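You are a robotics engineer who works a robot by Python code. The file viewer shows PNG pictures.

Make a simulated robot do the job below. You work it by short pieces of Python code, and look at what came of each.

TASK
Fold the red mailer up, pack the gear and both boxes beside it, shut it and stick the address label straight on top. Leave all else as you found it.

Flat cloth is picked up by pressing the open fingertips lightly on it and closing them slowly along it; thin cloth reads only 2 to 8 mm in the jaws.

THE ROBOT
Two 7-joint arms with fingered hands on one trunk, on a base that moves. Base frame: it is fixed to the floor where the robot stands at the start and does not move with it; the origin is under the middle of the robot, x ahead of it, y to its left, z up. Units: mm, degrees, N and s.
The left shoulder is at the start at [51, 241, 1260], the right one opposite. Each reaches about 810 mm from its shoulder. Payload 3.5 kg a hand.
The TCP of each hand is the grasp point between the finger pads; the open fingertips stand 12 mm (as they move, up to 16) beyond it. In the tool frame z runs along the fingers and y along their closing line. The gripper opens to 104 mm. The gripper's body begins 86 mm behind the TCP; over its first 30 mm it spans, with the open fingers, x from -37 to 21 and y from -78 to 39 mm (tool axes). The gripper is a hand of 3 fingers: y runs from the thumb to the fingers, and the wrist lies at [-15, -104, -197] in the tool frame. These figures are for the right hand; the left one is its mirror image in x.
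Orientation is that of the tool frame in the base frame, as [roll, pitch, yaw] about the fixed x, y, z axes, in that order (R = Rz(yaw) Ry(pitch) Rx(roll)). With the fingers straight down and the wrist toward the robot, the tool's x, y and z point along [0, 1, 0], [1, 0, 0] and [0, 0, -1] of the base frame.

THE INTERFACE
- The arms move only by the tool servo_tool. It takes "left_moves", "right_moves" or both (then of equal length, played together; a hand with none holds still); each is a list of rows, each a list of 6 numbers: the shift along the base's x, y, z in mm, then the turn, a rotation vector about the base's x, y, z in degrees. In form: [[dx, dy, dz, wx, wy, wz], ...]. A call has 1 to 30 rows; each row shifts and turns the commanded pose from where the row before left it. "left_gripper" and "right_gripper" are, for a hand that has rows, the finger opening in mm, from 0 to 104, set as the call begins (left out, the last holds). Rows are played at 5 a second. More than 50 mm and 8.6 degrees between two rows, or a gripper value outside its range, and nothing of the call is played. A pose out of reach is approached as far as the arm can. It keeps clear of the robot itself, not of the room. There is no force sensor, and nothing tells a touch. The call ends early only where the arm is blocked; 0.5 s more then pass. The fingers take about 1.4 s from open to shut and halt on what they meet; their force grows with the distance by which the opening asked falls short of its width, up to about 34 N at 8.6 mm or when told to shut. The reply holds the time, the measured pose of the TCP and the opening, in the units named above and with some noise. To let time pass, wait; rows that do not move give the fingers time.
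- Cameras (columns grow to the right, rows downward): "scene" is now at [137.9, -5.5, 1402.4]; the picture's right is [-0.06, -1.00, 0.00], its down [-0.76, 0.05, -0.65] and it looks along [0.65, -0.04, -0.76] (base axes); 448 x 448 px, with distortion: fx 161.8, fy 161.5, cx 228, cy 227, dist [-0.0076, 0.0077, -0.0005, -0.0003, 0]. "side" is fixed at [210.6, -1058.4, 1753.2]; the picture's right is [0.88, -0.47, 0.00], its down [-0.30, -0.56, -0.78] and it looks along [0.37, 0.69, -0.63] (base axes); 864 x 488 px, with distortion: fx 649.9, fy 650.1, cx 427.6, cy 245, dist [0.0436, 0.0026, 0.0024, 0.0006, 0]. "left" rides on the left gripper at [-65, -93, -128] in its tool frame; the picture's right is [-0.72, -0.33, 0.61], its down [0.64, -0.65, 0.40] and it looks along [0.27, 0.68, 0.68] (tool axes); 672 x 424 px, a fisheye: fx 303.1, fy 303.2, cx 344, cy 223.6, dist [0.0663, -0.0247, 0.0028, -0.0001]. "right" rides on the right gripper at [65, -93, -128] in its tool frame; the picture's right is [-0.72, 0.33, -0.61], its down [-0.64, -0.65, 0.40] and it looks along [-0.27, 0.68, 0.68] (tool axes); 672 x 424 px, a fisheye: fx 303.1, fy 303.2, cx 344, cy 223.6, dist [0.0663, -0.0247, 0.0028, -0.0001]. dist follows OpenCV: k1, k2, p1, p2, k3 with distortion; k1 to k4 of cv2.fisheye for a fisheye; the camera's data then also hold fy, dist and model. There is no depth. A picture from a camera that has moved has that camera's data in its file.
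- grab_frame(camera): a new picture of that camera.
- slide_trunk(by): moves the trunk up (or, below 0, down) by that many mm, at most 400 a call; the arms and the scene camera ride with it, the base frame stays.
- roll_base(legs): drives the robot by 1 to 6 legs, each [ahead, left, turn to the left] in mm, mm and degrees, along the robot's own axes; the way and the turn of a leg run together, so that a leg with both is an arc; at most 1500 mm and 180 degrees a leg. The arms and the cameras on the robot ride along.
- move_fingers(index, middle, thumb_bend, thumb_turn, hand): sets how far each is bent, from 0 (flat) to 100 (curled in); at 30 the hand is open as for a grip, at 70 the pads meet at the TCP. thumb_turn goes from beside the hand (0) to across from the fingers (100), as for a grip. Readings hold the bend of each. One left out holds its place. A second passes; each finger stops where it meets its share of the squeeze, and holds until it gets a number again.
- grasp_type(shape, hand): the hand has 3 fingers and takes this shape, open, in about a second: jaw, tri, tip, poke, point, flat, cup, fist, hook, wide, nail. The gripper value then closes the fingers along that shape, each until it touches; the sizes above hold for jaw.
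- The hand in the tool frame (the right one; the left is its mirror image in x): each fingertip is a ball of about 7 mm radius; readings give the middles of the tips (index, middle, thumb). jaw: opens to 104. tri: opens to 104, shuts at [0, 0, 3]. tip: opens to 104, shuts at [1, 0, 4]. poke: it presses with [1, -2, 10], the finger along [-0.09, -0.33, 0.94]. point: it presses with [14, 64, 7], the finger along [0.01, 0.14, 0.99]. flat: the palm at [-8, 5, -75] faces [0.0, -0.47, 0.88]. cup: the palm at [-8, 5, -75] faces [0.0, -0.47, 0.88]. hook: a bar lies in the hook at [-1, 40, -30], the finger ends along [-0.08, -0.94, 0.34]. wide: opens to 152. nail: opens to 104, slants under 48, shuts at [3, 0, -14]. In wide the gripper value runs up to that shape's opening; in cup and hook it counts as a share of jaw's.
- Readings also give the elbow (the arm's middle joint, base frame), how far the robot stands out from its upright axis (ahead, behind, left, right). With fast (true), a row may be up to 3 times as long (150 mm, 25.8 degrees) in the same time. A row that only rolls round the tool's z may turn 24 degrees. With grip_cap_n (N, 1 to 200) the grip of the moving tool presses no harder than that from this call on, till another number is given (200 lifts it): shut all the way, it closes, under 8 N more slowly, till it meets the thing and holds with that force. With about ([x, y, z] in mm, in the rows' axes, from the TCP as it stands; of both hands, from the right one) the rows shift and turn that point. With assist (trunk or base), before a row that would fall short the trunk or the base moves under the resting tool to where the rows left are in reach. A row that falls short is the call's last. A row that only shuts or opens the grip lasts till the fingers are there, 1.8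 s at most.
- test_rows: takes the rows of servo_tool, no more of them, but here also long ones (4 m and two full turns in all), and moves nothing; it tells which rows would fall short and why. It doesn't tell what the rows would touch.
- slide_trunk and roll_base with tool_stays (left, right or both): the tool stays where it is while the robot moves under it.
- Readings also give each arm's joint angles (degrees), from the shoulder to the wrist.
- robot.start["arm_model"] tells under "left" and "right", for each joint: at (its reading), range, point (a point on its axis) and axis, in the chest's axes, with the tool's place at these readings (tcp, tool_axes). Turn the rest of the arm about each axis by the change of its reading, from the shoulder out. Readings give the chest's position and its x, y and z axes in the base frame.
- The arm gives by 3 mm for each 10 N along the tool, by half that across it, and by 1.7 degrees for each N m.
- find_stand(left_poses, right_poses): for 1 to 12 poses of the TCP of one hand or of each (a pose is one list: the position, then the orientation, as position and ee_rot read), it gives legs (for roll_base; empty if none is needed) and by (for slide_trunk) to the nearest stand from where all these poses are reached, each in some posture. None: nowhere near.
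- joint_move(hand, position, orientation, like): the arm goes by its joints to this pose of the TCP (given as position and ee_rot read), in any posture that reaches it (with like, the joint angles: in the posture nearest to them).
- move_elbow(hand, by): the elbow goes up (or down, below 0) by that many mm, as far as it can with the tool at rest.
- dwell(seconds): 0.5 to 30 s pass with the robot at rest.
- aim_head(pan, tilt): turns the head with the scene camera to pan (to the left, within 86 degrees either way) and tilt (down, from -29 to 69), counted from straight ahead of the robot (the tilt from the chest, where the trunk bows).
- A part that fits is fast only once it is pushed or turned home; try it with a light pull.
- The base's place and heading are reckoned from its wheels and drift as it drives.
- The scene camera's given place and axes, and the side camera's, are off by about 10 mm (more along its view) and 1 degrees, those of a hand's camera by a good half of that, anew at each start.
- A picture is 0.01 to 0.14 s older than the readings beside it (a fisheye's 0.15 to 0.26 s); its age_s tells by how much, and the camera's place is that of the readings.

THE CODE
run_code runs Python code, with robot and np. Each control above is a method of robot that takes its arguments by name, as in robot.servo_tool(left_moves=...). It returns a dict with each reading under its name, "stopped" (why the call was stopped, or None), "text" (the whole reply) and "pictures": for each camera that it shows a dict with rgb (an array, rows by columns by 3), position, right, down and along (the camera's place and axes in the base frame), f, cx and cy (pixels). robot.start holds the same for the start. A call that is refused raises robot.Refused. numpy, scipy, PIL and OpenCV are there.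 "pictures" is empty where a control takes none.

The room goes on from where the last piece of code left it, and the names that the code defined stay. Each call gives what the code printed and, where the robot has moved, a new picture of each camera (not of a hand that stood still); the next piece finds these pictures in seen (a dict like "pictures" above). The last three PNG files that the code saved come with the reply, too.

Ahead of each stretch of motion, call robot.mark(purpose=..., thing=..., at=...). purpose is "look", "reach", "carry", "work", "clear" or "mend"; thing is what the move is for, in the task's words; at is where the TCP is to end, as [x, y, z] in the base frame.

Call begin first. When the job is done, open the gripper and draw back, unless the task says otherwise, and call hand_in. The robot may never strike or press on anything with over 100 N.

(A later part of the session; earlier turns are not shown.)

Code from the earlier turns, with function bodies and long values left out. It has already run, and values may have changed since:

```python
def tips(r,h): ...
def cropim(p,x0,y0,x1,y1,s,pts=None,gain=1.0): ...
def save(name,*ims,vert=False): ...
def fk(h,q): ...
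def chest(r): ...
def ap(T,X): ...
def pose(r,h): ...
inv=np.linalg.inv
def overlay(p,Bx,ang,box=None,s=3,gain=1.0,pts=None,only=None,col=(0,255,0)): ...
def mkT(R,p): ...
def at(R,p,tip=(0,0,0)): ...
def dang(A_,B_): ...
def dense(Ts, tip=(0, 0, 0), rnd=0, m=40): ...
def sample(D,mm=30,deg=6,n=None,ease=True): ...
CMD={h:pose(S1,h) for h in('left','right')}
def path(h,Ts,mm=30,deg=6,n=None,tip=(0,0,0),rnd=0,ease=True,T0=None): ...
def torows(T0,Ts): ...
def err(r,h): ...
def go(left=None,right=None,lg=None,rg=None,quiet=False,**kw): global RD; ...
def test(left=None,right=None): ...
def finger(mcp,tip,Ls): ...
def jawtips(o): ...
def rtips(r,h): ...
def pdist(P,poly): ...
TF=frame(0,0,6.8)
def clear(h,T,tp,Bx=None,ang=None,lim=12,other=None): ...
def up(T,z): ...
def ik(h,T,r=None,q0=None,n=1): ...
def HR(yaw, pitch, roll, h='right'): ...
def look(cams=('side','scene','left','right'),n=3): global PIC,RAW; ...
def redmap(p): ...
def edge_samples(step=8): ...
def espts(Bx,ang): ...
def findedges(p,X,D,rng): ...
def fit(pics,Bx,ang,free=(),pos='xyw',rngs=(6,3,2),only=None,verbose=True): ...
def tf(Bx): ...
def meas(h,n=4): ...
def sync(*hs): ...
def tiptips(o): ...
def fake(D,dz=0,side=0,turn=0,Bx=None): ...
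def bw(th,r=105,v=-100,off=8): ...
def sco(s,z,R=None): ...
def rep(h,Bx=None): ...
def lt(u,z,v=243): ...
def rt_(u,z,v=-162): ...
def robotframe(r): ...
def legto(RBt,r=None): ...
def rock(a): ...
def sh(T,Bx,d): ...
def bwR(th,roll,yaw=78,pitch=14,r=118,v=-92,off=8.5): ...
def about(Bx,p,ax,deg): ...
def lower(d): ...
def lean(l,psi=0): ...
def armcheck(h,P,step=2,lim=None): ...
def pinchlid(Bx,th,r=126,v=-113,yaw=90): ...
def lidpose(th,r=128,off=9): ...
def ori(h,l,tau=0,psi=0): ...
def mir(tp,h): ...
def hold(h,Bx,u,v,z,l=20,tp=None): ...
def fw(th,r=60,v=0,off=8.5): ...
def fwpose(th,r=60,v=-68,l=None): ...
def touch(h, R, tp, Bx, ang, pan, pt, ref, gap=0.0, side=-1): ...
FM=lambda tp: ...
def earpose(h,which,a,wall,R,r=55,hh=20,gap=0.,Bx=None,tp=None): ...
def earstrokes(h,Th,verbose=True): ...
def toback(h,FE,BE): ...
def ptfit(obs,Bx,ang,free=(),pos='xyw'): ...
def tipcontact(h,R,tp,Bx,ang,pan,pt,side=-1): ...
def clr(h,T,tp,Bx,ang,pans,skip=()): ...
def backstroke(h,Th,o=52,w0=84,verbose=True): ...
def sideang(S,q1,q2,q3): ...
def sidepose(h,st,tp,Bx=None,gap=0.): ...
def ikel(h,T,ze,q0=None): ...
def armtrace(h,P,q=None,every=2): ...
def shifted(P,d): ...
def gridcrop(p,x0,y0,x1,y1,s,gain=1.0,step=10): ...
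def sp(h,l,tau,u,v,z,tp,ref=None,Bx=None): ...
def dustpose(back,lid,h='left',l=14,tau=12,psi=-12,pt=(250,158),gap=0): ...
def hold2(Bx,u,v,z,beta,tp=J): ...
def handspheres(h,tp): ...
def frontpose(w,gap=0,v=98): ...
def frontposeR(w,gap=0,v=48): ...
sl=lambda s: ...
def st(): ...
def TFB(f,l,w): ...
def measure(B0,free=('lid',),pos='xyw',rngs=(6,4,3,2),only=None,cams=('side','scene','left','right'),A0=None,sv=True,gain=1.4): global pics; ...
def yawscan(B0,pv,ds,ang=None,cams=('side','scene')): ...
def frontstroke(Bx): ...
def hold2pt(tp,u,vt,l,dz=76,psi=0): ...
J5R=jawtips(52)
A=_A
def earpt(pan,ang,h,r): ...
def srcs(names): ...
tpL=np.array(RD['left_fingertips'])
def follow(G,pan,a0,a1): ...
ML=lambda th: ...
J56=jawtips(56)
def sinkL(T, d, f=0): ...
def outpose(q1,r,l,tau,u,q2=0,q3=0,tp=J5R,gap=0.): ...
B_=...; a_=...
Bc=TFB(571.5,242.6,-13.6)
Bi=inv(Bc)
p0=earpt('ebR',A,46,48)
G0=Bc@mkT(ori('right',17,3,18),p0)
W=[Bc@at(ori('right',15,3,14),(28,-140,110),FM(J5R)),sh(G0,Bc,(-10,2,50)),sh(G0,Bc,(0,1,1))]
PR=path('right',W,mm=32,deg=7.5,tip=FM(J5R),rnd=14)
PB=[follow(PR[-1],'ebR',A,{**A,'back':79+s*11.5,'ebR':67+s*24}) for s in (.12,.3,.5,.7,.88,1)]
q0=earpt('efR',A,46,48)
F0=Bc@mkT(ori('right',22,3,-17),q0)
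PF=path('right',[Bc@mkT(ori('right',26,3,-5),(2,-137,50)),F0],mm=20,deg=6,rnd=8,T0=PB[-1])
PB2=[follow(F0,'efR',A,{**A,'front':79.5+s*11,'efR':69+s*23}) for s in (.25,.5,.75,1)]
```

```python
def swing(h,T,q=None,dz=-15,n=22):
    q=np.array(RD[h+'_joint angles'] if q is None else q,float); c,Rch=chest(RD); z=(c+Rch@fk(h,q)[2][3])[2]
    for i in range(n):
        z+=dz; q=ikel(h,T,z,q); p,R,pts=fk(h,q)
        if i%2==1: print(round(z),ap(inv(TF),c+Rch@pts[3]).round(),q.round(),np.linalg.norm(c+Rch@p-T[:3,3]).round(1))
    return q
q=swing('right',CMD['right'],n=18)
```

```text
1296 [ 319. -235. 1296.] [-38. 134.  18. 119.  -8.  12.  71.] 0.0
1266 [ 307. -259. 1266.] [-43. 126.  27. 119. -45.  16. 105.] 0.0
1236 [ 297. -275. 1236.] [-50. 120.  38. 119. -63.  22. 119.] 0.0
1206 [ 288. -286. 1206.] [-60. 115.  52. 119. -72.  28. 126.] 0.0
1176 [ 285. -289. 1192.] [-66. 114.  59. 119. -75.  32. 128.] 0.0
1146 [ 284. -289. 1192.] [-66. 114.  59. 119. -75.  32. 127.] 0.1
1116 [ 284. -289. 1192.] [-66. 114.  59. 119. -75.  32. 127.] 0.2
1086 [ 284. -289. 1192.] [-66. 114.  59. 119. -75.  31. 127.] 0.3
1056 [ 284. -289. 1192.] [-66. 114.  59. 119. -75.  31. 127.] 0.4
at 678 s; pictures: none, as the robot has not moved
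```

```python
c,Rch=chest(RD)
def toolT(h,q):
    p,R,pts=fk(h,q); return mkT(Rch@R,c+Rch@p),c+pts@Rch.T
qs=np.array(RD['right_joint angles'])
for tgt in (CMD['right'],Bc@at(ori('right',15,3,14),(28,-140,125),FM(J5R))):
    qt=ikel('right',tgt,1075,np.array([62,55,-66,120,80,-50,-40.])); print('target',qt.round())
    for s in np.linspace(0,1,11):
        T,pts=toolT('right',qs+(qt-qs)*s); print(round(s,1),ap(Bi@T,J5R).round().astype(int).tolist(),'elb',ap(inv(TF),pts[3]).round(),clear('right',T,J5R,Bc,A,lim=30,other=(pose(RD,'left'),tpL)))
```

```text
target [ 54.  64. -49. 119.  88. -58. -48.]
0.0 [[10, -211, 108], [26, -208, 113], [26, -275, 108]] elb [ 337. -198. 1326.] {}
0.1 [[68, -271, 136], [83, -271, 143], [70, -338, 139]] elb [ 293. -231. 1331.] {}
0.2 [[102, -332, 157], [116, -335, 165], [92, -398, 161]] elb [ 250. -260. 1322.] {}
0.3 [[116, -384, 164], [129, -388, 174], [96, -447, 169]] elb [ 213. -284. 1301.] {}
0.4 [[116, -418, 158], [129, -424, 168], [90, -479, 162]] elb [ 185. -303. 1270.] {}
0.5 [[108, -428, 142], [121, -435, 150], [79, -488, 145]] elb [ 168. -315. 1232.] {}
0.6 [[97, -414, 121], [110, -421, 129], [68, -474, 124]] elb [ 164. -321. 1192.] {}
0.7 [[82, -378, 104], [97, -384, 111], [59, -440, 107]] elb [ 173. -321. 1152.] {}
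0.8 [[64, -326, 96], [80, -330, 101], [50, -391, 97]] elb [ 194. -314. 1117.] {}
0.9 [[40, -267, 98], [56, -268, 103], [39, -333, 99]] elb [ 225. -302. 1091.] {'inR': (23, 'index3')}
1.0 [[8, -210, 110], [24, -207, 115], [24, -275, 110]] elb [ 263. -283. 1075.] {}
target [ 68.  51. -60. 109.  91. -62. -49.]
0.0 [[10, -211, 108], [26, -208, 113], [26, -275, 108]] elb [ 337. -198. 1326.] {}
0.1 [[81, -284, 143], [96, -285, 150], [80, -350, 146]] elb [ 286. -236. 1330.] {}
0.2 [[119, -358, 166], [133, -362, 176], [105, -423, 169]] elb [ 237. -269. 1316.] {}
0.3 [[133, -417, 171], [146, -424, 181], [107, -478, 172]] elb [ 198. -294. 1287.] {}
0.4 [[133, -450, 157], [145, -458, 166], [99, -507, 156]] elb [ 172. -311. 1246.] {}
0.5 [[126, -449, 131], [138, -458, 138], [90, -505, 129]] elb [ 163. -320. 1199.] {}
0.6 [[118, -414, 105], [131, -424, 111], [84, -472, 103]] elb [ 172. -321. 1152.] {}
0.7 [[106, -354, 89], [121, -362, 94], [80, -415, 86]] elb [ 197. -313. 1112.] {}
0.8 [[88, -280, 88], [104, -285, 92], [74, -345, 85]] elb [ 236. -297. 1084.] {'inR': (24, 'index3')}
0.9 [[59, -205, 102], [76, -206, 105], [62, -272, 98]] elb [ 283. -273. 1071.] {'dustR': (21, 'middle2'), 'inR': (23, 'thumb3')}
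1.0 [[20, -142, 123], [36, -138, 127], [42, -205, 122]] elb [ 332. -242. 1075.] {}
at 678 s; pictures: none, as the robot has not moved
```

```python
def plan(lb0,lb1,lf0,lf1,tau,pb=(14,0),pf=(-12,0)):
    p0=earpt('ebR',A,46,48); G0=Bc@mkT(ori('right',lb0,tau,pb[0]),p0)
    W=[Bc@at(ori('right',lb0,tau,pb[0]),(28,-140,112),FM(J5R)),sh(G0,Bc,(-8,2,50)),sh(G0,Bc,(0,1,1))]
    PR=path('right',W,mm=32,deg=7.5,tip=FM(J5R),rnd=14)
    PB=[Bc@mkT(ori('right',lb0+(lb1-lb0)*s,tau,pb[0]+(pb[1]-pb[0])*s),earpt('ebR',{**A,'back':79+s*11.5,'ebR':67+s*24},46,48)+[0,1,1]) for s in (.12,.3,.5,.7,.88,1)]
    F0=Bc@mkT(ori('right',lf0,tau,pf[0]),earpt('efR',A,46,48))
    PF=path('right',[Bc@mkT(ori('right',(lb1+lf0)/2,tau,-5),(2,-137,50)),F0],mm=20,deg=6,rnd=8,T0=PB[-1])
    PB2=[Bc@mkT(ori('right',lf0+(lf1-lf0)*s,tau,pf[0]+(pf[1]-pf[0])*s),earpt('efR',{**A,'front':79.5+s*11,'efR':69+s*23},46,48)) for s in (.12,.3,.5,.7,.88,1)]
    return PR,PB,PF,PB2
for args in ((8,14,10,4,-8),(10,16,12,6,-14),(6,12,6,0,-4)):
    PR,PB,PF,PB2=plan(*args); print(args); test(right=PR+PB+PF+PB2); armtrace('right',PR+PB+PF+PB2,every=3)
    for T,an in ((PR[-1],{}),(PB[-1],dict(back=90,ebR=90,lid=0)),(PF[-1],dict(back=85)),(PB2[-1],dict(back=85,front=90,efR=90))): print('   ',clear('right',T,J5R,Bc,{**A,**an},lim=14))
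```

```text
(8, 14, 10, 4, -8)
right right hand would fall short: row 5, 6, 11, 13, 14, 15, 16, 17, 20, 21, 22 (row 5: joint 1, 2 at its end (1 is at the shoulder); short by 12.0 mm and 0.0 degrees; another posture of the arm reaches the last pose; with assist the robot looks for a place from which the rows are in reach)
right fingertips at the last pose, as now bent (base frame): [[495.0, 223.0, 838.0], [512.0, 221.0, 839.0], [492.0, 157.0, 848.0]]
0 elb [ 347. -183. 1329.] wr [ 494.  -80. 1114.] q [-37. 147.  14. 116.  26.  14.  47.] 0.0
3 elb [ 401. -171. 1240.] wr [ 560.   21. 1111.] q [-62. 147.  52. 100. -60.  34. 132.] 0.0
6 elb [ 405. -172. 1220.] wr [ 551.   13. 1069.] q [-66. 147.  49. 100. -66.  26. 136.] 10.7
9 elb [ 405. -172. 1220.] wr [ 524.   28. 1063.] q [-66. 147.  49. 107. -96.  23. 170.] 13.0
12 elb [ 405. -172. 1220.] wr [ 524.   28. 1064.] q [-66. 147.  49. 107. -93.  23. 172.] 21.3
15 elb [ 400. -173. 1238.] wr [ 507.   20. 1066.] q [-61. 147.  43. 111. -82.  20. 172.] 46.0
18 elb [ 403. -173. 1230.] wr [ 506.   27. 1064.] q [-63. 147.  46. 111. -83.  22. 172.] 38.9
21 elb [ 405. -172. 1220.] wr [ 504.   37. 1062.] q [-66. 147.  49. 111. -87.  24. 172.] 18.6
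22 elb [ 405. -172. 1220.] wr [ 503.   37. 1062.] q [-66. 147.  49. 112. -87.  24. 172.] 17.0
    {}
    {}
    {}
    {}
(10, 16, 12, 6, -14)
right right hand would fall short: row 5, 6, 10, 11, 13, 14, 15, 16, 17, 20, 21, 22 (row 5: joint 1, 2 at its end (1 is at the shoulder); short by 27.0 mm and 0.0 degrees; another posture of the arm reaches the last pose; with assist the robot looks for a place from which the rows are in reach)
right fingertips at the last pose, as now bent (base frame): [[495.0, 222.0, 834.0], [512.0, 220.0, 836.0], [492.0, 158.0, 852.0]]
0 elb [ 346. -182. 1331.] wr [ 491.  -76. 1116.] q [-36. 147.  14. 117.  22.  12.  51.] 0.0
3 elb [ 405. -169. 1229.] wr [ 551.   43. 1119.] q [-65. 147.  59. 102. -76.  41. 147.] 0.0
6 elb [ 406. -171. 1221.] wr [ 540.   27. 1076.] q [-66. 147.  51. 104. -82.  30. 151.] 17.2
9 elb [ 406. -171. 1221.] wr [ 522.   35. 1073.] q [-66. 147.  51. 107. -98.  29. 172.] 23.7
12 elb [ 406. -171. 1221.] wr [ 525.   35. 1074.] q [-66. 147.  51. 107. -94.  29. 172.] 34.3
15 elb [ 405. -171. 1223.] wr [ 517.   37. 1073.] q [-66. 147.  51. 109. -84.  32. 172.] 55.5
18 elb [ 406. -171. 1221.] wr [ 513.   40. 1072.] q [-66. 147.  51. 110. -84.  31. 172.] 48.6
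21 elb [ 406. -171. 1221.] wr [ 506.   43. 1071.] q [-66. 147.  51. 111. -87.  30. 172.] 31.8
22 elb [ 406. -171. 1221.] wr [ 504.   44. 1071.] q [-66. 147.  51. 112. -88.  30. 172.] 30.4
    {}
    {}
    {}
    {}
(6, 12, 6, 0, -4)
right right hand would fall short: row 5, 6, 13, 14, 15, 16, 17, 19, 20, 21, 22 (row 5: joint 1, 2 at its end (1 is at the shoulder); short by 9.0 mm and 0.0 degrees; another posture of the arm reaches the last pose; with assist the robot looks for a place from which the rows are in reach)
right fingertips at the last pose, as now bent (base frame): [[494.0, 224.0, 840.0], [511.0, 222.0, 840.0], [493.0, 157.0, 846.0]]
0 elb [ 348. -183. 1328.] wr [ 496.  -84. 1112.] q [-37. 147.  13. 116.  28.  16.  44.] 0.0
3 elb [ 400. -172. 1242.] wr [ 568.    6. 1106.] q [-61. 147.  49.  98. -46.  32. 120.] 0.0
6 elb [ 405. -172. 1219.] wr [5.600e+02 1.000e+00 1.063e+03] q [-66. 147.  47.  98. -51.  25. 121.] 8.9
9 elb [ 405. -172. 1219.] wr [ 532.   18. 1057.] q [-66. 147.  47. 105. -83.  18. 158.] 8.4
12 elb [ 405. -172. 1219.] wr [ 523.   23. 1056.] q [-66. 147.  47. 107. -92.  19. 172.] 11.3
15 elb [ 398. -174. 1244.] wr [ 500.   10. 1059.] q [-60. 147.  39. 113. -80.  14. 172.] 33.7
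18 elb [ 401. -174. 1236.] wr [ 500.   17. 1057.] q [-62. 147.  42. 113. -80.  16. 172.] 26.2
21 elb [ 405. -172. 1219.] wr [ 503.   32. 1054.] q [-66. 147.  47. 111. -84.  20. 172.] 6.2
22 elb [ 405. -172. 1219.] wr [ 502.   32. 1054.] q [-66. 147.  47. 111. -84.  20. 171.] 8.4
    {'dustR': (11, 'flange')}
    {}
    {}
    {}
at 684 s; pictures: scene, side
```

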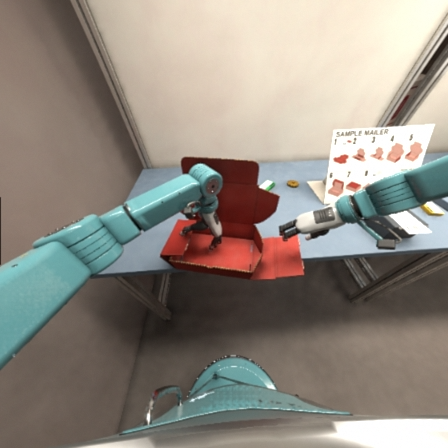

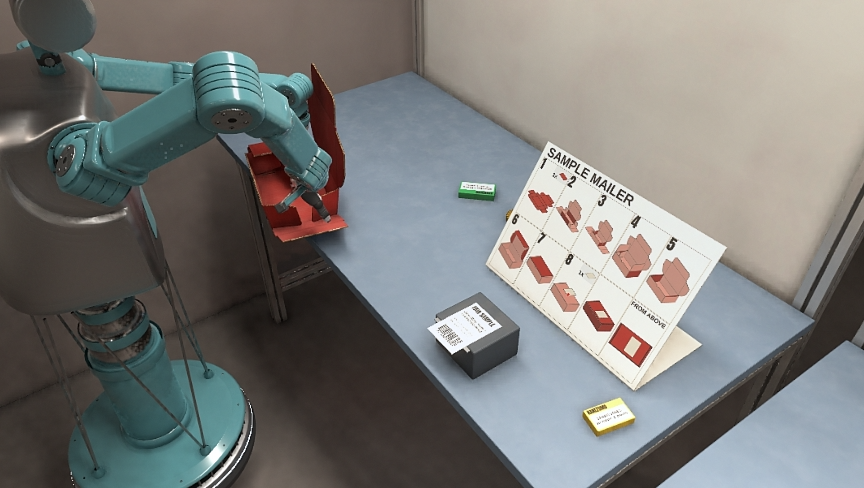

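```python
def qtrace(P,h='right'):
    q=None; out=[]
    for T in P:
        q,e,pts=ik(h,T,q0=q); out.append(np.r_[q,e])
    return np.array(out)
import itertools
res=[]
for lb,lf,tau,pb,pf in itertools.product((6,14,22),(0,8,16),(8,14,20),((14,4),),((-10,0),(0,4))):
    P=sum(plan(lb,lb+4,lf+2,lf,tau,pb,pf),[]); Q=qtrace(P)
    res.append((round(Q[:,7].max(),1),round(np.abs(np.diff(Q[4:,:7],axis=0)).max()),round(Q[:,0].min()),round(Q[:,6].max()),round(np.abs(Q[4:,5]).min()),(lb,lf,tau,pb,pf)))
res.sort(key=lambda x:(x[0]>0.5,x[1]))
for x in res[:10]: print(x)
```

```text
(np.float64(0.0), 11, -66, 24, 16, (22, 0, 20, (14, 4), (-10, 0)))
(np.float64(0.0), 11, -66, 24, 18, (22, 8, 20, (14, 4), (-10, 0)))
(np.float64(0.0), 11, -66, 24, 19, (22, 8, 20, (14, 4), (0, 4)))
(np.float64(0.0), 13, -66, 24, 22, (22, 16, 20, (14, 4), (0, 4)))
(np.float64(0.0), 14, -66, 24, 21, (22, 16, 20, (14, 4), (-10, 0)))
(np.float64(0.0), 15, -66, 26, 20, (22, 0, 20, (14, 4), (0, 4)))
(np.float64(0.0), 18, -66, 44, 9, (14, 0, 14, (14, 4), (0, 4)))
(np.float64(0.0), 21, -66, 42, 7, (14, 8, 14, (14, 4), (-10, 0)))
(np.float64(0.0), 21, -66, 42, 5, (14, 8, 14, (14, 4), (0, 4)))
(np.float64(0.0), 22, -66, 24, 7, (22, 8, 14, (14, 4), (-10, 0)))
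at 684 s; pictures: none, as the robot has not moved
```

```python
Wb=[Bc@at(ori('right',20,2,4),(8,-255,114),FM(J5R)),sp('right',34,3,-15,314,70,J5R),sp('right',50,4,-34,308,24,J5R)]
Pb=path('right',Wb,mm=36,deg=7.5,tip=FM(J5R),rnd=14)
q=armtrace('right',Pb,every=1)
for T in Pb: print(clear('right',T,J5R,Bc,A,lim=14),end=' ')
test(right=Pb)
q2=swing('right',Pb[-1],q,dz=-10,n=16)
Wu=[sp('right',34,-2,-15,312,70,J5R),Bc@at(ori('right',20,-4,4),(8,-255,112),FM(J5R)),Bc@at(ori('right',15,2,14),(28,-140,110),FM(J5R))]
Pu=path('right',Wu,mm=36,deg=7.5,tip=FM(J5R),rnd=14,T0=Pb[-1])
armtrace('right',Pu,q=q2,every=1)
```

```text
0 elb [ 318. -215. 1326.] wr [ 461. -119. 1106.] q [-32. 140.   7. 121.  41.  13.  24.] 0.0
1 elb [ 287. -245. 1316.] wr [ 434. -143. 1100.] q [-28. 132.   1. 125.  39.  10.  20.] 0.0
2 elb [ 244. -288. 1272.] wr [ 397. -160. 1075.] q [-24. 118.  -2. 129.  32.   1.  13.] 0.0
3 elb [ 194. -314. 1224.] wr [ 360. -176. 1046.] q [-14. 105. -16. 132.  24.  -3.   6.] 0.0
4 elb [ 161. -322. 1178.] wr [ 332. -173. 1013.] q [ 11.  95. -44. 133.  -7.  -7.  22.] 0.0
5 elb [ 159. -322. 1157.] wr [ 308. -166.  978.] q [ 11.  92. -53. 132. -54. -14.  57.] 0.0
6 elb [ 158. -321. 1145.] wr [ 296. -163.  960.] q [  9.  90. -55. 131. -64. -18.  62.] 0.0
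{} {} {} {} {} {} {} right every row is in reach
right fingertips at the last pose, as now bent (base frame): [[465.0, 6.0, 820.0], [476.0, 5.0, 833.0], [463.0, -61.0, 822.0]]
1125 [ 132. -319. 1125.] [-42.  83.   1. 131. -54. -12.  48.] 0.0
1105 [ 109. -313. 1105.] [-41.  77.   3. 131. -28.  -8.  20.] 0.0
1085 [  89. -304. 1085.] [-40.  71.   5. 131.  18.  -7. -29.] 0.0
1065 [  72. -293. 1065.] [-38.  65.   6. 131.  49. -11. -63.] 0.0
1045 [  56. -280. 1045.] [-37.  60.   8. 131.  61. -16. -78.] 0.0
1025 [  43. -264. 1025.] [-35.  54.  10. 131.  67. -21. -86.] 0.0
1005 [  33. -246. 1005.] [-33.  48.  12. 131.  70. -27. -92.] 0.0
985 [  24. -225.  985.] [-31.  43.  14. 131.  71. -33. -96.] 0.0
0 elb [  37. -230.  982.] wr [ 308. -162.  983.] q [-28.  44.  15. 133.  66. -40. -86.] 0.0
1 elb [  67. -247.  986.] wr [ 331. -160. 1021.] q [-22.  48.  16. 135.  64. -51. -71.] 0.0
2 elb [ 110. -266.  997.] wr [ 360. -155. 1058.] q [-11.  54.  12. 135.  66. -60. -60.] 0.0
3 elb [ 168. -267.  996.] wr [ 398. -137. 1088.] q [  8.  55.   0. 132.  69. -71. -52.] 0.0
4 elb [ 224. -251.  990.] wr [ 437. -119. 1114.] q [ 25.  51. -10. 127.  72. -82. -47.] 0.0
5 elb [ 257. -231.  981.] wr [ 464.  -98. 1115.] q [ 33.  45. -16. 123.  72. -85. -48.] 0.0
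6 elb [ 284. -208.  975.] wr [ 490.  -77. 1112.] q [ 38.  40. -21. 118.  72. -86. -49.] 0.0
7 elb [ 308. -185.  972.] wr [ 515.  -56. 1108.] q [ 43.  35. -24. 112.  72. -87. -51.] 0.0
8 elb [ 319. -173.  972.] wr [ 528.  -45. 1106.] q [ 45.  32. -26. 109.  73. -87. -53.] 0.0
at 687 s; pictures: scene, side
```

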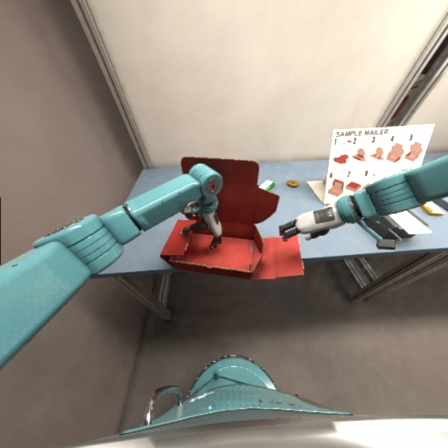

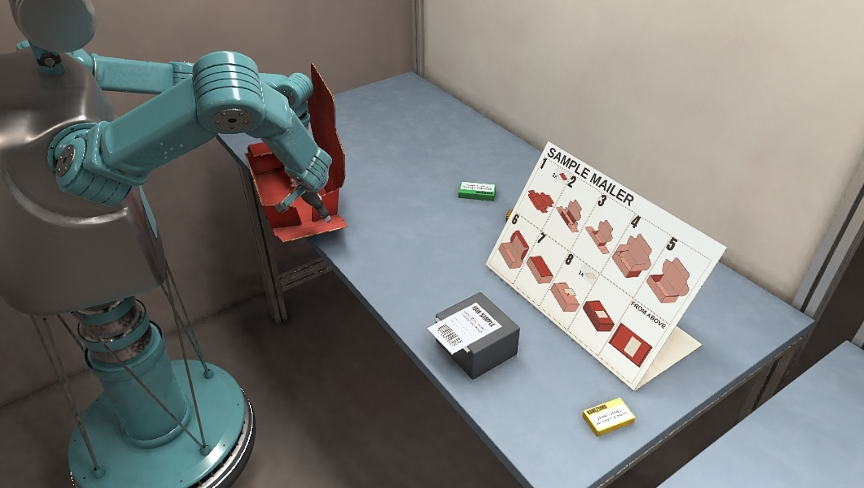

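```python
robot.mark(purpose='mend',thing='right arm posture for the red mailer',at=Pb[-1][:3,3].round().tolist())
r=go(right=Pb)
q2=swing('right',CMD['right'],dz=-10,n=14)
```

```text
t 690.3 stopped None base [48.6, 226.6, 5.5] chest [107.9, 236.2, 1172.1]
  right [461.6, -25.4, 826.2] [176.0, 49.7, 173.4] open 52.1 jaw bend [50.0, 50.0, 50.0, 100.0] q [39.1, 89.8, -84.5, 130.7, -65.3, -18.2, 62.7] elb [193.2, -297.7, 1145.2]
  err left [-0.5 -2.1 12.8] [-1.2 -0.5 -0.4]
  err right [-0.2  0.5 -0.1] [0.  0.3 0.2]
1125 [ 132. -318. 1125.] [-43.  83.   1. 131. -54. -12.  48.] 0.0
1105 [ 109. -313. 1105.] [-41.  77.   3. 131. -28.  -8.  19.] 0.0
1085 [  89. -304. 1085.] [-40.  71.   5. 131.  18.  -7. -30.] 0.0
1065 [  72. -293. 1065.] [-38.  65.   7. 131.  49. -11. -63.] 0.0
1045 [  56. -280. 1045.] [-37.  60.   8. 131.  61. -16. -78.] 0.0
1025 [  43. -264. 1025.] [-35.  54.  10. 131.  67. -21. -86.] 0.0
1005 [  33. -246. 1005.] [-33.  48.  12. 131.  70. -27. -92.] 0.0
at 691 s; pictures: scene, right, side
```

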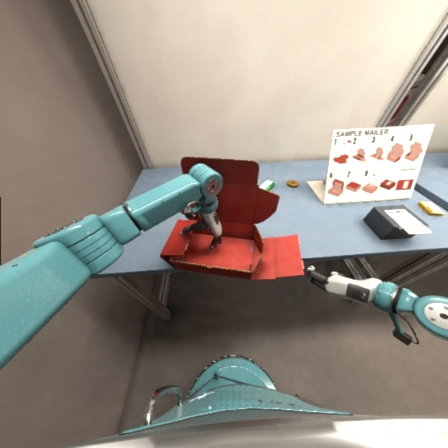

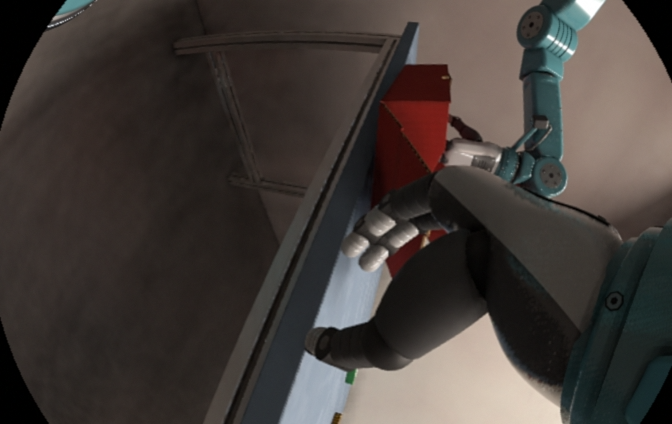

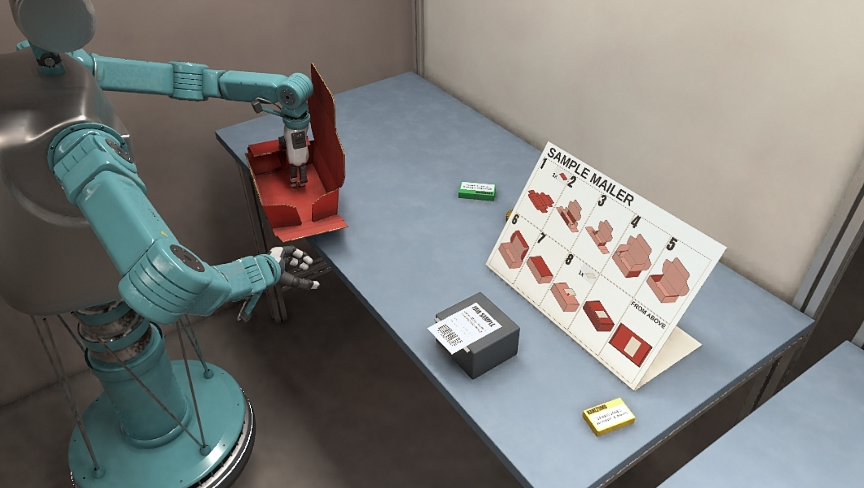

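```python
p0=earpt('ebR',A,46,48); G0=Bc@mkT(ori('right',17,3,18),p0)
for t1,t2 in ((-14,-12),(-22,-16)):
    Wu=[sp('right',36,t1*.8,-14,306,44,J5R),sp('right',26,t1,-4,300,84,J5R),Bc@at(ori('right',18,t2,6),(10,-240,112),FM(J5R)),Bc@at(ori('right',15,-2,14),(28,-140,110),FM(J5R)),sh(G0,Bc,(-10,2,50)),sh(G0,Bc,(0,1,1))]
    PR=path('right',Wu,mm=36,deg=7.5,tip=FM(J5R),rnd=14)
    PB=[follow(PR[-1],'ebR',A,{**A,'back':79+s*11.5,'ebR':67+s*24}) for s in (.12,.3,.5,.7,.88,1)]
    q0=earpt('efR',A,46,48); F0=Bc@mkT(ori('right',22,3,-17),q0)
    PF=path('right',[Bc@mkT(ori('right',26,3,-5),(2,-137,50)),F0],mm=20,deg=6,rnd=8,T0=PB[-1])
    print(len(PR)); test(right=PR+PB+PF); armtrace('right',PR,every=2)
    for T in PR: print(clear('right',T,J5R,Bc,A,lim=14),end=' ')
```

```text
13
right every row is in reach
right fingertips at the last pose, as now bent (base frame): [[491.0, 206.0, 850.0], [505.0, 200.0, 856.0], [470.0, 142.0, 850.0]]
0 elb [ 159. -321. 1147.] wr [ 304. -154.  976.] q [ 41.  90. -83. 134. -39. -18.  41.] 0.0
2 elb [ 174. -320. 1141.] wr [ 337. -123. 1026.] q [ 50.  87. -78. 139.  21. -33.  -4.] 0.0
4 elb [ 211. -314. 1134.] wr [ 396. -107. 1100.] q [ 65.  80. -70. 136.  61. -53. -23.] 0.0
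6 elb [ 276. -289. 1115.] wr [ 457.  -76. 1132.] q [ 73.  67. -68. 126.  77. -64. -31.] 0.0
8 elb [ 321. -258. 1096.] wr [ 502.  -47. 1122.] q [ 73.  56. -68. 116.  83. -62. -38.] 0.0
10 elb [ 348. -225. 1071.] wr [ 538.  -20. 1093.] q [ 70.  47. -67. 106.  89. -57. -51.] 0.0
12 elb [ 347. -216. 1050.] wr [ 548.  -21. 1044.] q [ 66.  44. -69. 100.  89. -53. -58.] 0.0
{'inR': (11, 'middle1')} {'inR': (7, 'middle1')} {'inR': (6, 'middle1')} {'inR': (11, 'index2')} {} {} {} {} {} {} {} {} {} 13
right every row is in reach
right fingertips at the last pose, as now bent (base frame): [[491.0, 206.0, 850.0], [505.0, 200.0, 857.0], [470.0, 142.0, 850.0]]
0 elb [ 159. -321. 1147.] wr [ 302. -151.  975.] q [ 41.  90. -83. 134. -38. -19.  39.] 0.0
2 elb [ 179. -319. 1134.] wr [ 329. -110. 1024.] q [ 50.  86. -80. 141.  14. -39.   0.] 0.0
4 elb [ 223. -309. 1123.] wr [ 381.  -80. 1090.] q [ 64.  77. -73. 140.  48. -62. -12.] 0.0
6 elb [ 280. -287. 1116.] wr [ 448.  -63. 1135.] q [ 74.  66. -68. 129.  72. -69. -25.] 0.0
8 elb [ 320. -259. 1097.] wr [ 497.  -44. 1126.] q [ 73.  56. -67. 117.  81. -64. -36.] 0.0
10 elb [ 347. -226. 1070.] wr [ 536.  -21. 1096.] q [ 70.  47. -66. 106.  89. -58. -50.] 0.0
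12 elb [ 346. -215. 1048.] wr [ 548.  -21. 1044.] q [ 65.  44. -68. 100.  88. -54. -58.] 0.0
{'inR': (11, 'middle1')} {'inR': (6, 'middle1')} {'inR': (2, 'middle1')} {'inR': (4, 'index1')} {'inR': (14, 'index2')} {} {} {} {} {} {} {} {}
at 695 s; pictures: scene, side
```

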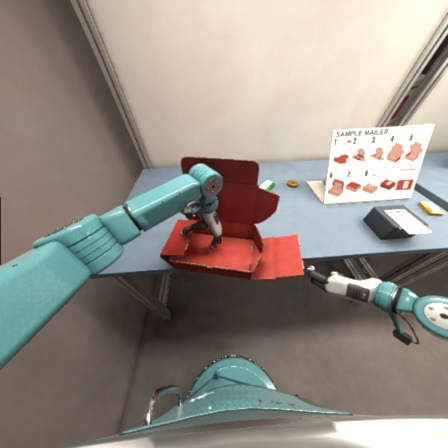

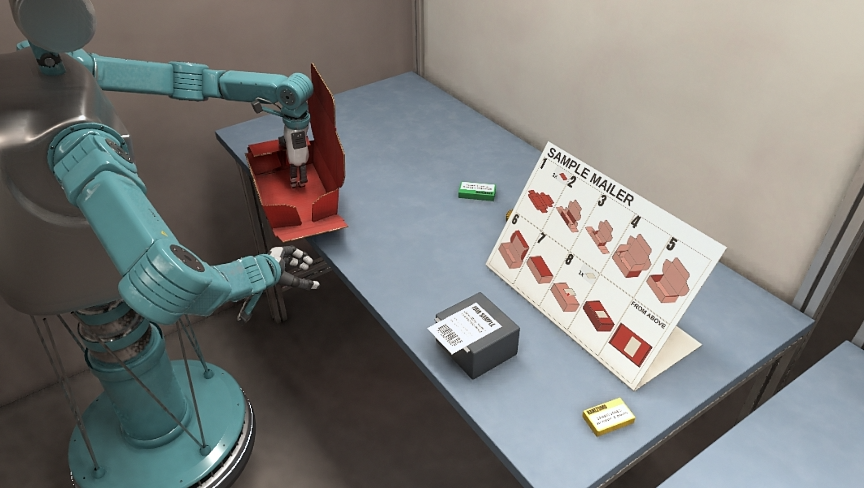

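```python
Wu=[sp('right',36,-11,-14,312,44,J5R),sp('right',26,-14,-4,305,86,J5R),Bc@at(ori('right',18,-12,6),(10,-240,113),FM(J5R)),Bc@at(ori('right',15,-2,14),(28,-140,110),FM(J5R)),sh(G0,Bc,(-10,3,50)),sh(G0,Bc,(0,3,3))]
PR=path('right',Wu,mm=36,deg=7.5,tip=FM(J5R),rnd=14)
PB=[follow(PR[-1],'ebR',A,{**A,'back':79+s*12,'ebR':67+s*23}) for s in (.12,.3,.5,.7,.88,1)]
test(right=PR+PB+PF)
tL=ap(Bi,tips(RD,'left')); axl=(tL[2]-tL[0])/np.linalg.norm(tL[2]-tL[0]); T0L=CMD['left'].copy()
PL=[T0L]*4+[ML(-4.5*s)@T0L for s in (.2,.4,.6,.8,1)]
robot.mark(purpose='mend',thing='back wall of the red mailer',at=PR[-1][:3,3].round().tolist())
r=go(left=PL,right=PR)
print('R',ap(Bi,tips(RD,'right')).round(1).tolist())
if RD['right_joint angles'][0]>20 and not r['stopped']:
    r=go(right=[PR[-1]],rg=0,grip_cap_n=20,quiet=True); print(r['right_opening'],ap(Bi,tips(RD,'right')).round(1).tolist())
    r=go(right=PB+[PB[-1]])
    print('L',ap(Bi,tips(RD,'left')).round(1).tolist(),'R',ap(Bi,tips(RD,'right')).round(1).tolist())
    a0={**A,'back':89,'ebR':90,'lid':4}
    B_,a_=measure(Bc,free=('lid',),A0=a0,only=('floor','back','lid','tuck','dustL','dustR','outR','topR','inR'),sv=False)
    save('a.png',overlay(PIC['right'],B_,a_,box=(150,120,460,380),s=3,gain=1.8,only=('floor','back','ebR','efR','front','outR')),overlay(PIC['left'],B_,a_,box=(60,0,320,260),s=3,gain=1.6,only=('floor','back','ebR','efR','front','outR')))
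    save('b.png',cropim(PIC['side'],255,55,355,235,5),overlay(PIC['side'],B_,a_,box=(255,55,355,235),s=5))
```

```text
right every row is in reach
right fingertips at the last pose, as now bent (base frame): [[490.0, 206.0, 850.0], [505.0, 200.0, 857.0], [469.0, 142.0, 850.0]]
t 700.8 stopped None base [48.6, 226.6, 5.5] chest [108.0, 236.3, 1171.8]
  left [553.6, 376.5, 852.1] [-139.1, 0.9, -1.1] open 92.0 jaw bend [31.0, 31.0, 38.0, 97.0] q [74.9, 10.1, -71.2, 72.8, 61.3, -99.2, -39.3] elb [382.1, 529.9, 1054.0]
  right [565.5, 165.9, 858.6] [177.2, 16.8, -168.3] open 52.1 jaw bend [50.0, 50.0, 50.0, 100.0] q [65.1, 43.4, -66.7, 99.1, 88.2, -55.0, -58.7] elb [372.2, -170.2, 1045.0]
  err left [-2.5 -1.7 12.1] [-1.  -0.3 -0.2]
  err right [ 0.  -0.2 -0.2] [-0.2  0.2  0.4]
R [[28.2, -108.4, 51.5], [43.1, -104.2, 56.3], [54.7, -170.1, 50.5]]
0.0 [[36.1, -137.7, 49.5], [51.8, -130.6, 54.2], [46.5, -146.4, 51.7]]
t 706.4 stopped None base [48.6, 226.6, 5.5] chest [108.2, 236.5, 1171.8]
  right [555.1, 185.4, 849.6] [-179.5, 28.4, 170.0] open 0.0 jaw bend [71.0, 71.0, 68.0, 100.0] q [57.3, 41.3, -68.4, 117.3, 37.4, -56.8, -10.2] elb [357.8, -161.3, 1013.4]
  err left [-2.4 -1.7 12.1] [-1.  -0.3 -0.1]
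  err right [ 0.9 -1.  -0.7] [ 0.2 -0.   0.5]
L [[4.2, 27.4, 9.6], [20.9, 29.7, 7.7], [1.6, 112.7, 84.7]] R [[26.5, -117.1, 40.3], [45.6, -118.1, 49.4], [31.5, -129.4, 44.8]]
fit {'x': np.float64(0.3), 'y': np.float64(-0.9), 'w': np.float64(0.1), 'lid': np.float64(-0.1)} sd [0.4 0.5 0.1 0.2] n [132, 132, 10, 42] med 0.63 {'back': 89, 'lid': np.float64(3.9), 'ebL': 86, 'ebR': 90, 'front': 79.5, 'efL': 86, 'efR': 69, 'outL': 60, 'topL': 25, 'inL': 98, 'outR': 25.7}
(array([571.6, 241.7, 803.2]), array([  0. ,   0. , -13.5]))
at 715 s; pictures: scene, right, left, side, a.png, b.png
```

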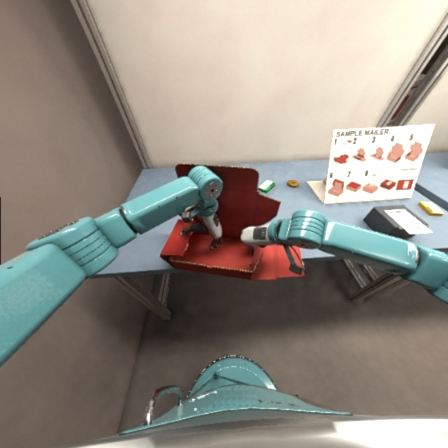

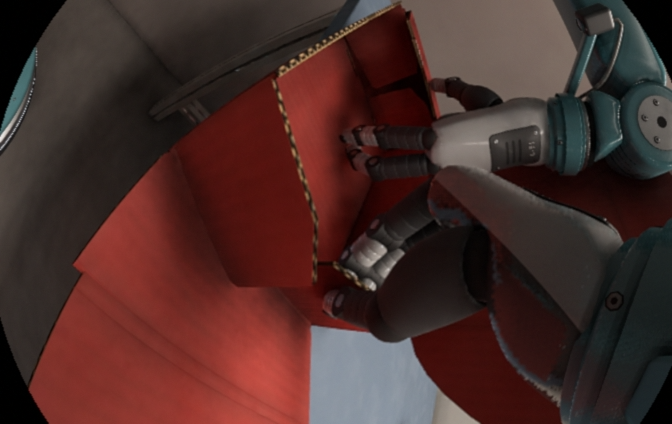

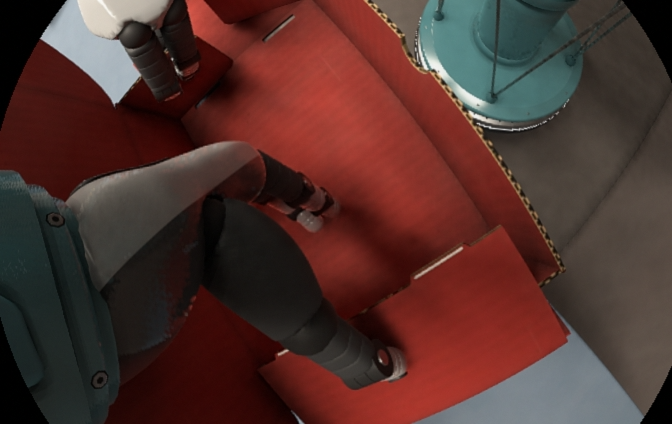

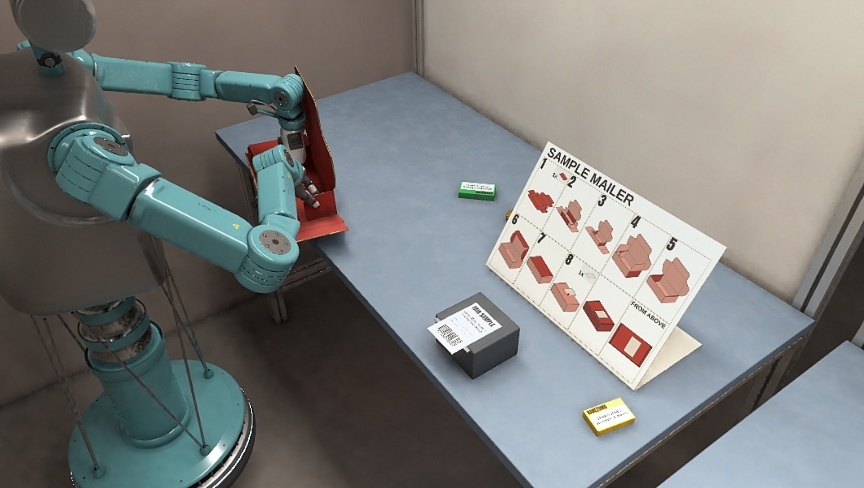

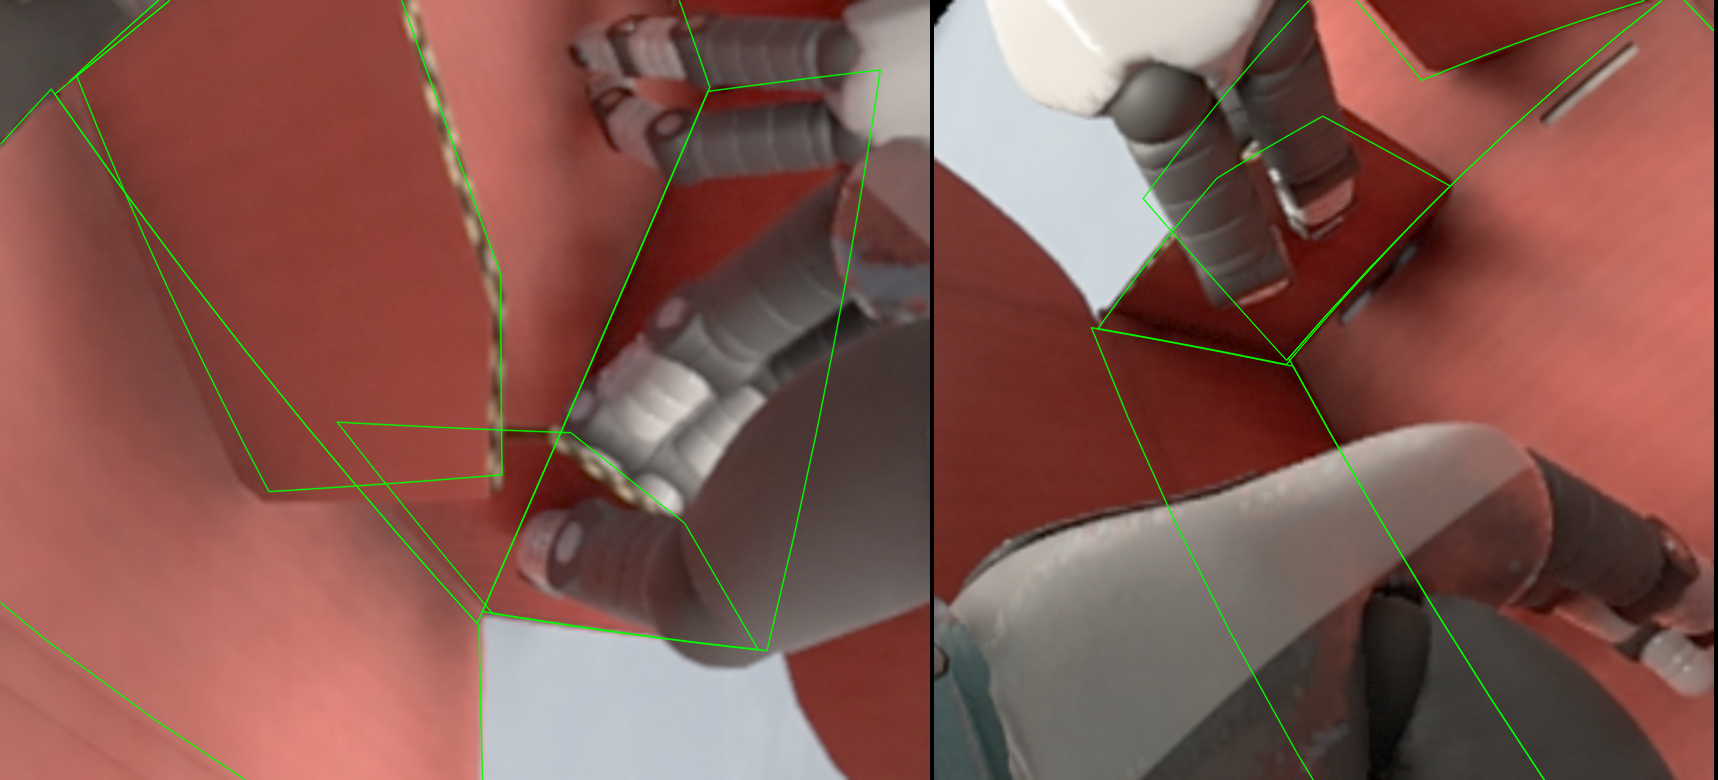

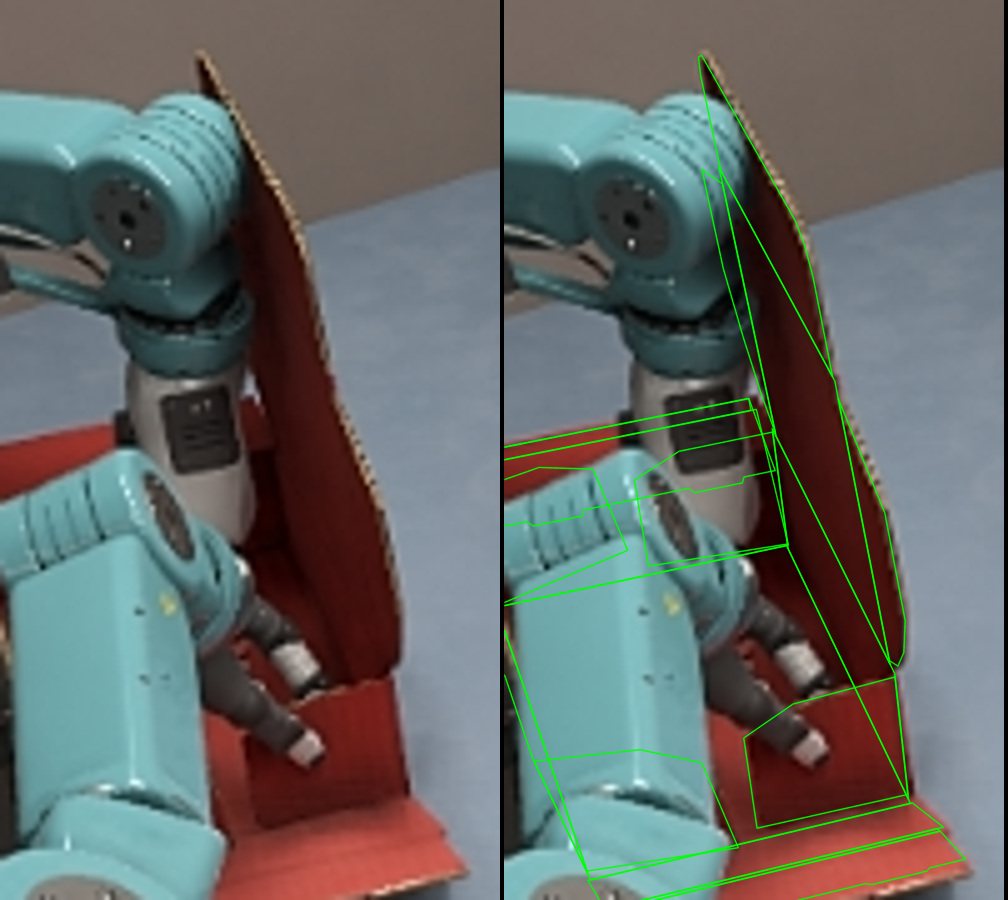

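```python
A.update(back=86,lid=6,ebR=78)
T0=CMD['right'].copy()
F0=Bc@mkT(ori('right',22,3,-17),earpt('efR',A,47,48))
PF=path('right',[Bc@mkT(ori('right',26,3,-5),(2,-135,52)),sh(F0,Bc,(0,2,1))],mm=20,deg=6,rnd=8,T0=T0)
PB2=[follow(PF[-1],'efR',A,{**A,'front':79.5+s*11,'efR':69+s*22}) for s in (.12,.3,.5,.7,.88,1,1)]
for T in PF: print(clear('right',T,J56,Bc,A,lim=12),end=' ')
robot.mark(purpose='mend',thing='front wall of the red mailer',at=PB2[-1][:3,3].round().tolist())
r=go(right=[T0],rg=56,quiet=True); print(r['right_opening'])
r=go(right=PF,quiet=True); print('R',ap(Bi,tips(RD,'right')).round(1).tolist())
r=go(right=[PF[-1]],rg=0,grip_cap_n=20,quiet=True); print(r['right_opening'],ap(Bi,tips(RD,'right')).round(1).tolist())
tL=ap(Bi,tips(RD,'left')); T0L=CMD['left'].copy(); print('L',tL.round(1).tolist())
PL=[sinkL(T0L,8*s,0) for s in (0,.1,.3,.5,.75,1,1)]
r=go(left=PL,right=PB2)
print('L',ap(Bi,tips(RD,'left')).round(1).tolist(),'R',ap(Bi,tips(RD,'right')).round(1).tolist())
a0={**A,'front':89,'efR':91}
B_,a_=measure(Bc,free=('lid',),A0=a0,only=('floor','back','lid','tuck','dustL','dustR','outR','topR','inR'),sv=False)
save('a.png',overlay(PIC['right'],B_,a_,box=(150,60,520,424),s=2.5,gain=1.8,only=('floor','back','ebR','efR','front','outR')),overlay(PIC['left'],B_,a_,box=(100,0,600,300),s=2.,gain=1.6,only=('floor','back','ebR','efR','front','outR')))
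save('b.png',overlay(PIC['side'],B_,a_,box=(235,55,355,275),s=4),overlay(PIC['scene'],B_,a_,box=(150,150,310,300),s=5))
```

```text
{} {} {} {} {} 55.4
R [[-34.3, -103.1, 50.8], [-19.4, -106.9, 56.6], [-49.2, -172.6, 49.6]]
0.1 [[-40.3, -132.7, 49.7], [-27.8, -136.4, 55.5], [-41.2, -146.5, 51.2]]
L [[4.1, 27.3, 9.6], [20.9, 29.6, 7.8], [1.7, 110.9, 85.0]]
t 725.4 stopped None base [48.6, 226.6, 5.5] chest [107.7, 236.3, 1172.2]
  left [556.1, 374.7, 850.4] [-143.1, 1.0, -0.7] open 93.4 jaw bend [31.0, 30.0, 38.0, 96.0] q [73.8, 11.3, -69.2, 73.1, 62.8, -97.1, -40.3] elb [379.6, 537.2, 1050.5]
  right [497.1, 191.3, 848.9] [180.0, 11.5, 179.0] open 0.1 jaw bend [70.0, 71.0, 69.0, 100.0] q [59.9, 42.7, -67.8, 116.2, 64.4, -57.9, -21.6] elb [361.5, -167.6, 1028.8]
  err left [ 0.5  0.8 14.4] [ 0.4 -0.8  0.3]
  err right [ 2.5 -1.9 -0.9] [ 0.1 -0.1 -0.1]
L [[7.3, 23.2, 10.9], [25.6, 24.7, 9.3], [2.9, 115.2, 81.9]] R [[-32.6, -119.2, 40.3], [-15.3, -117.9, 45.4], [-26.7, -130.1, 43.0]]
fit {'x': np.float64(-0.7), 'y': np.float64(-4.6), 'w': np.float64(-0.1), 'lid': np.float64(-5.2)} sd [0.2 0.6 0.1 0.1] n [156, 149, 18, 54] med 0.89 {'back': 86, 'lid': np.float64(0.8), 'ebL': 86, 'ebR': 78, 'front': 89, 'efL': 86, 'efR': 91, 'outL': 60, 'topL': 25, 'inL': 98, 'outR': 25.7}
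(array([569.8, 238.3, 803.2]), array([  0.  ,   0.  , -13.65]))
at 734 s; pictures: scene, right, left, side, a.png, b.png
```

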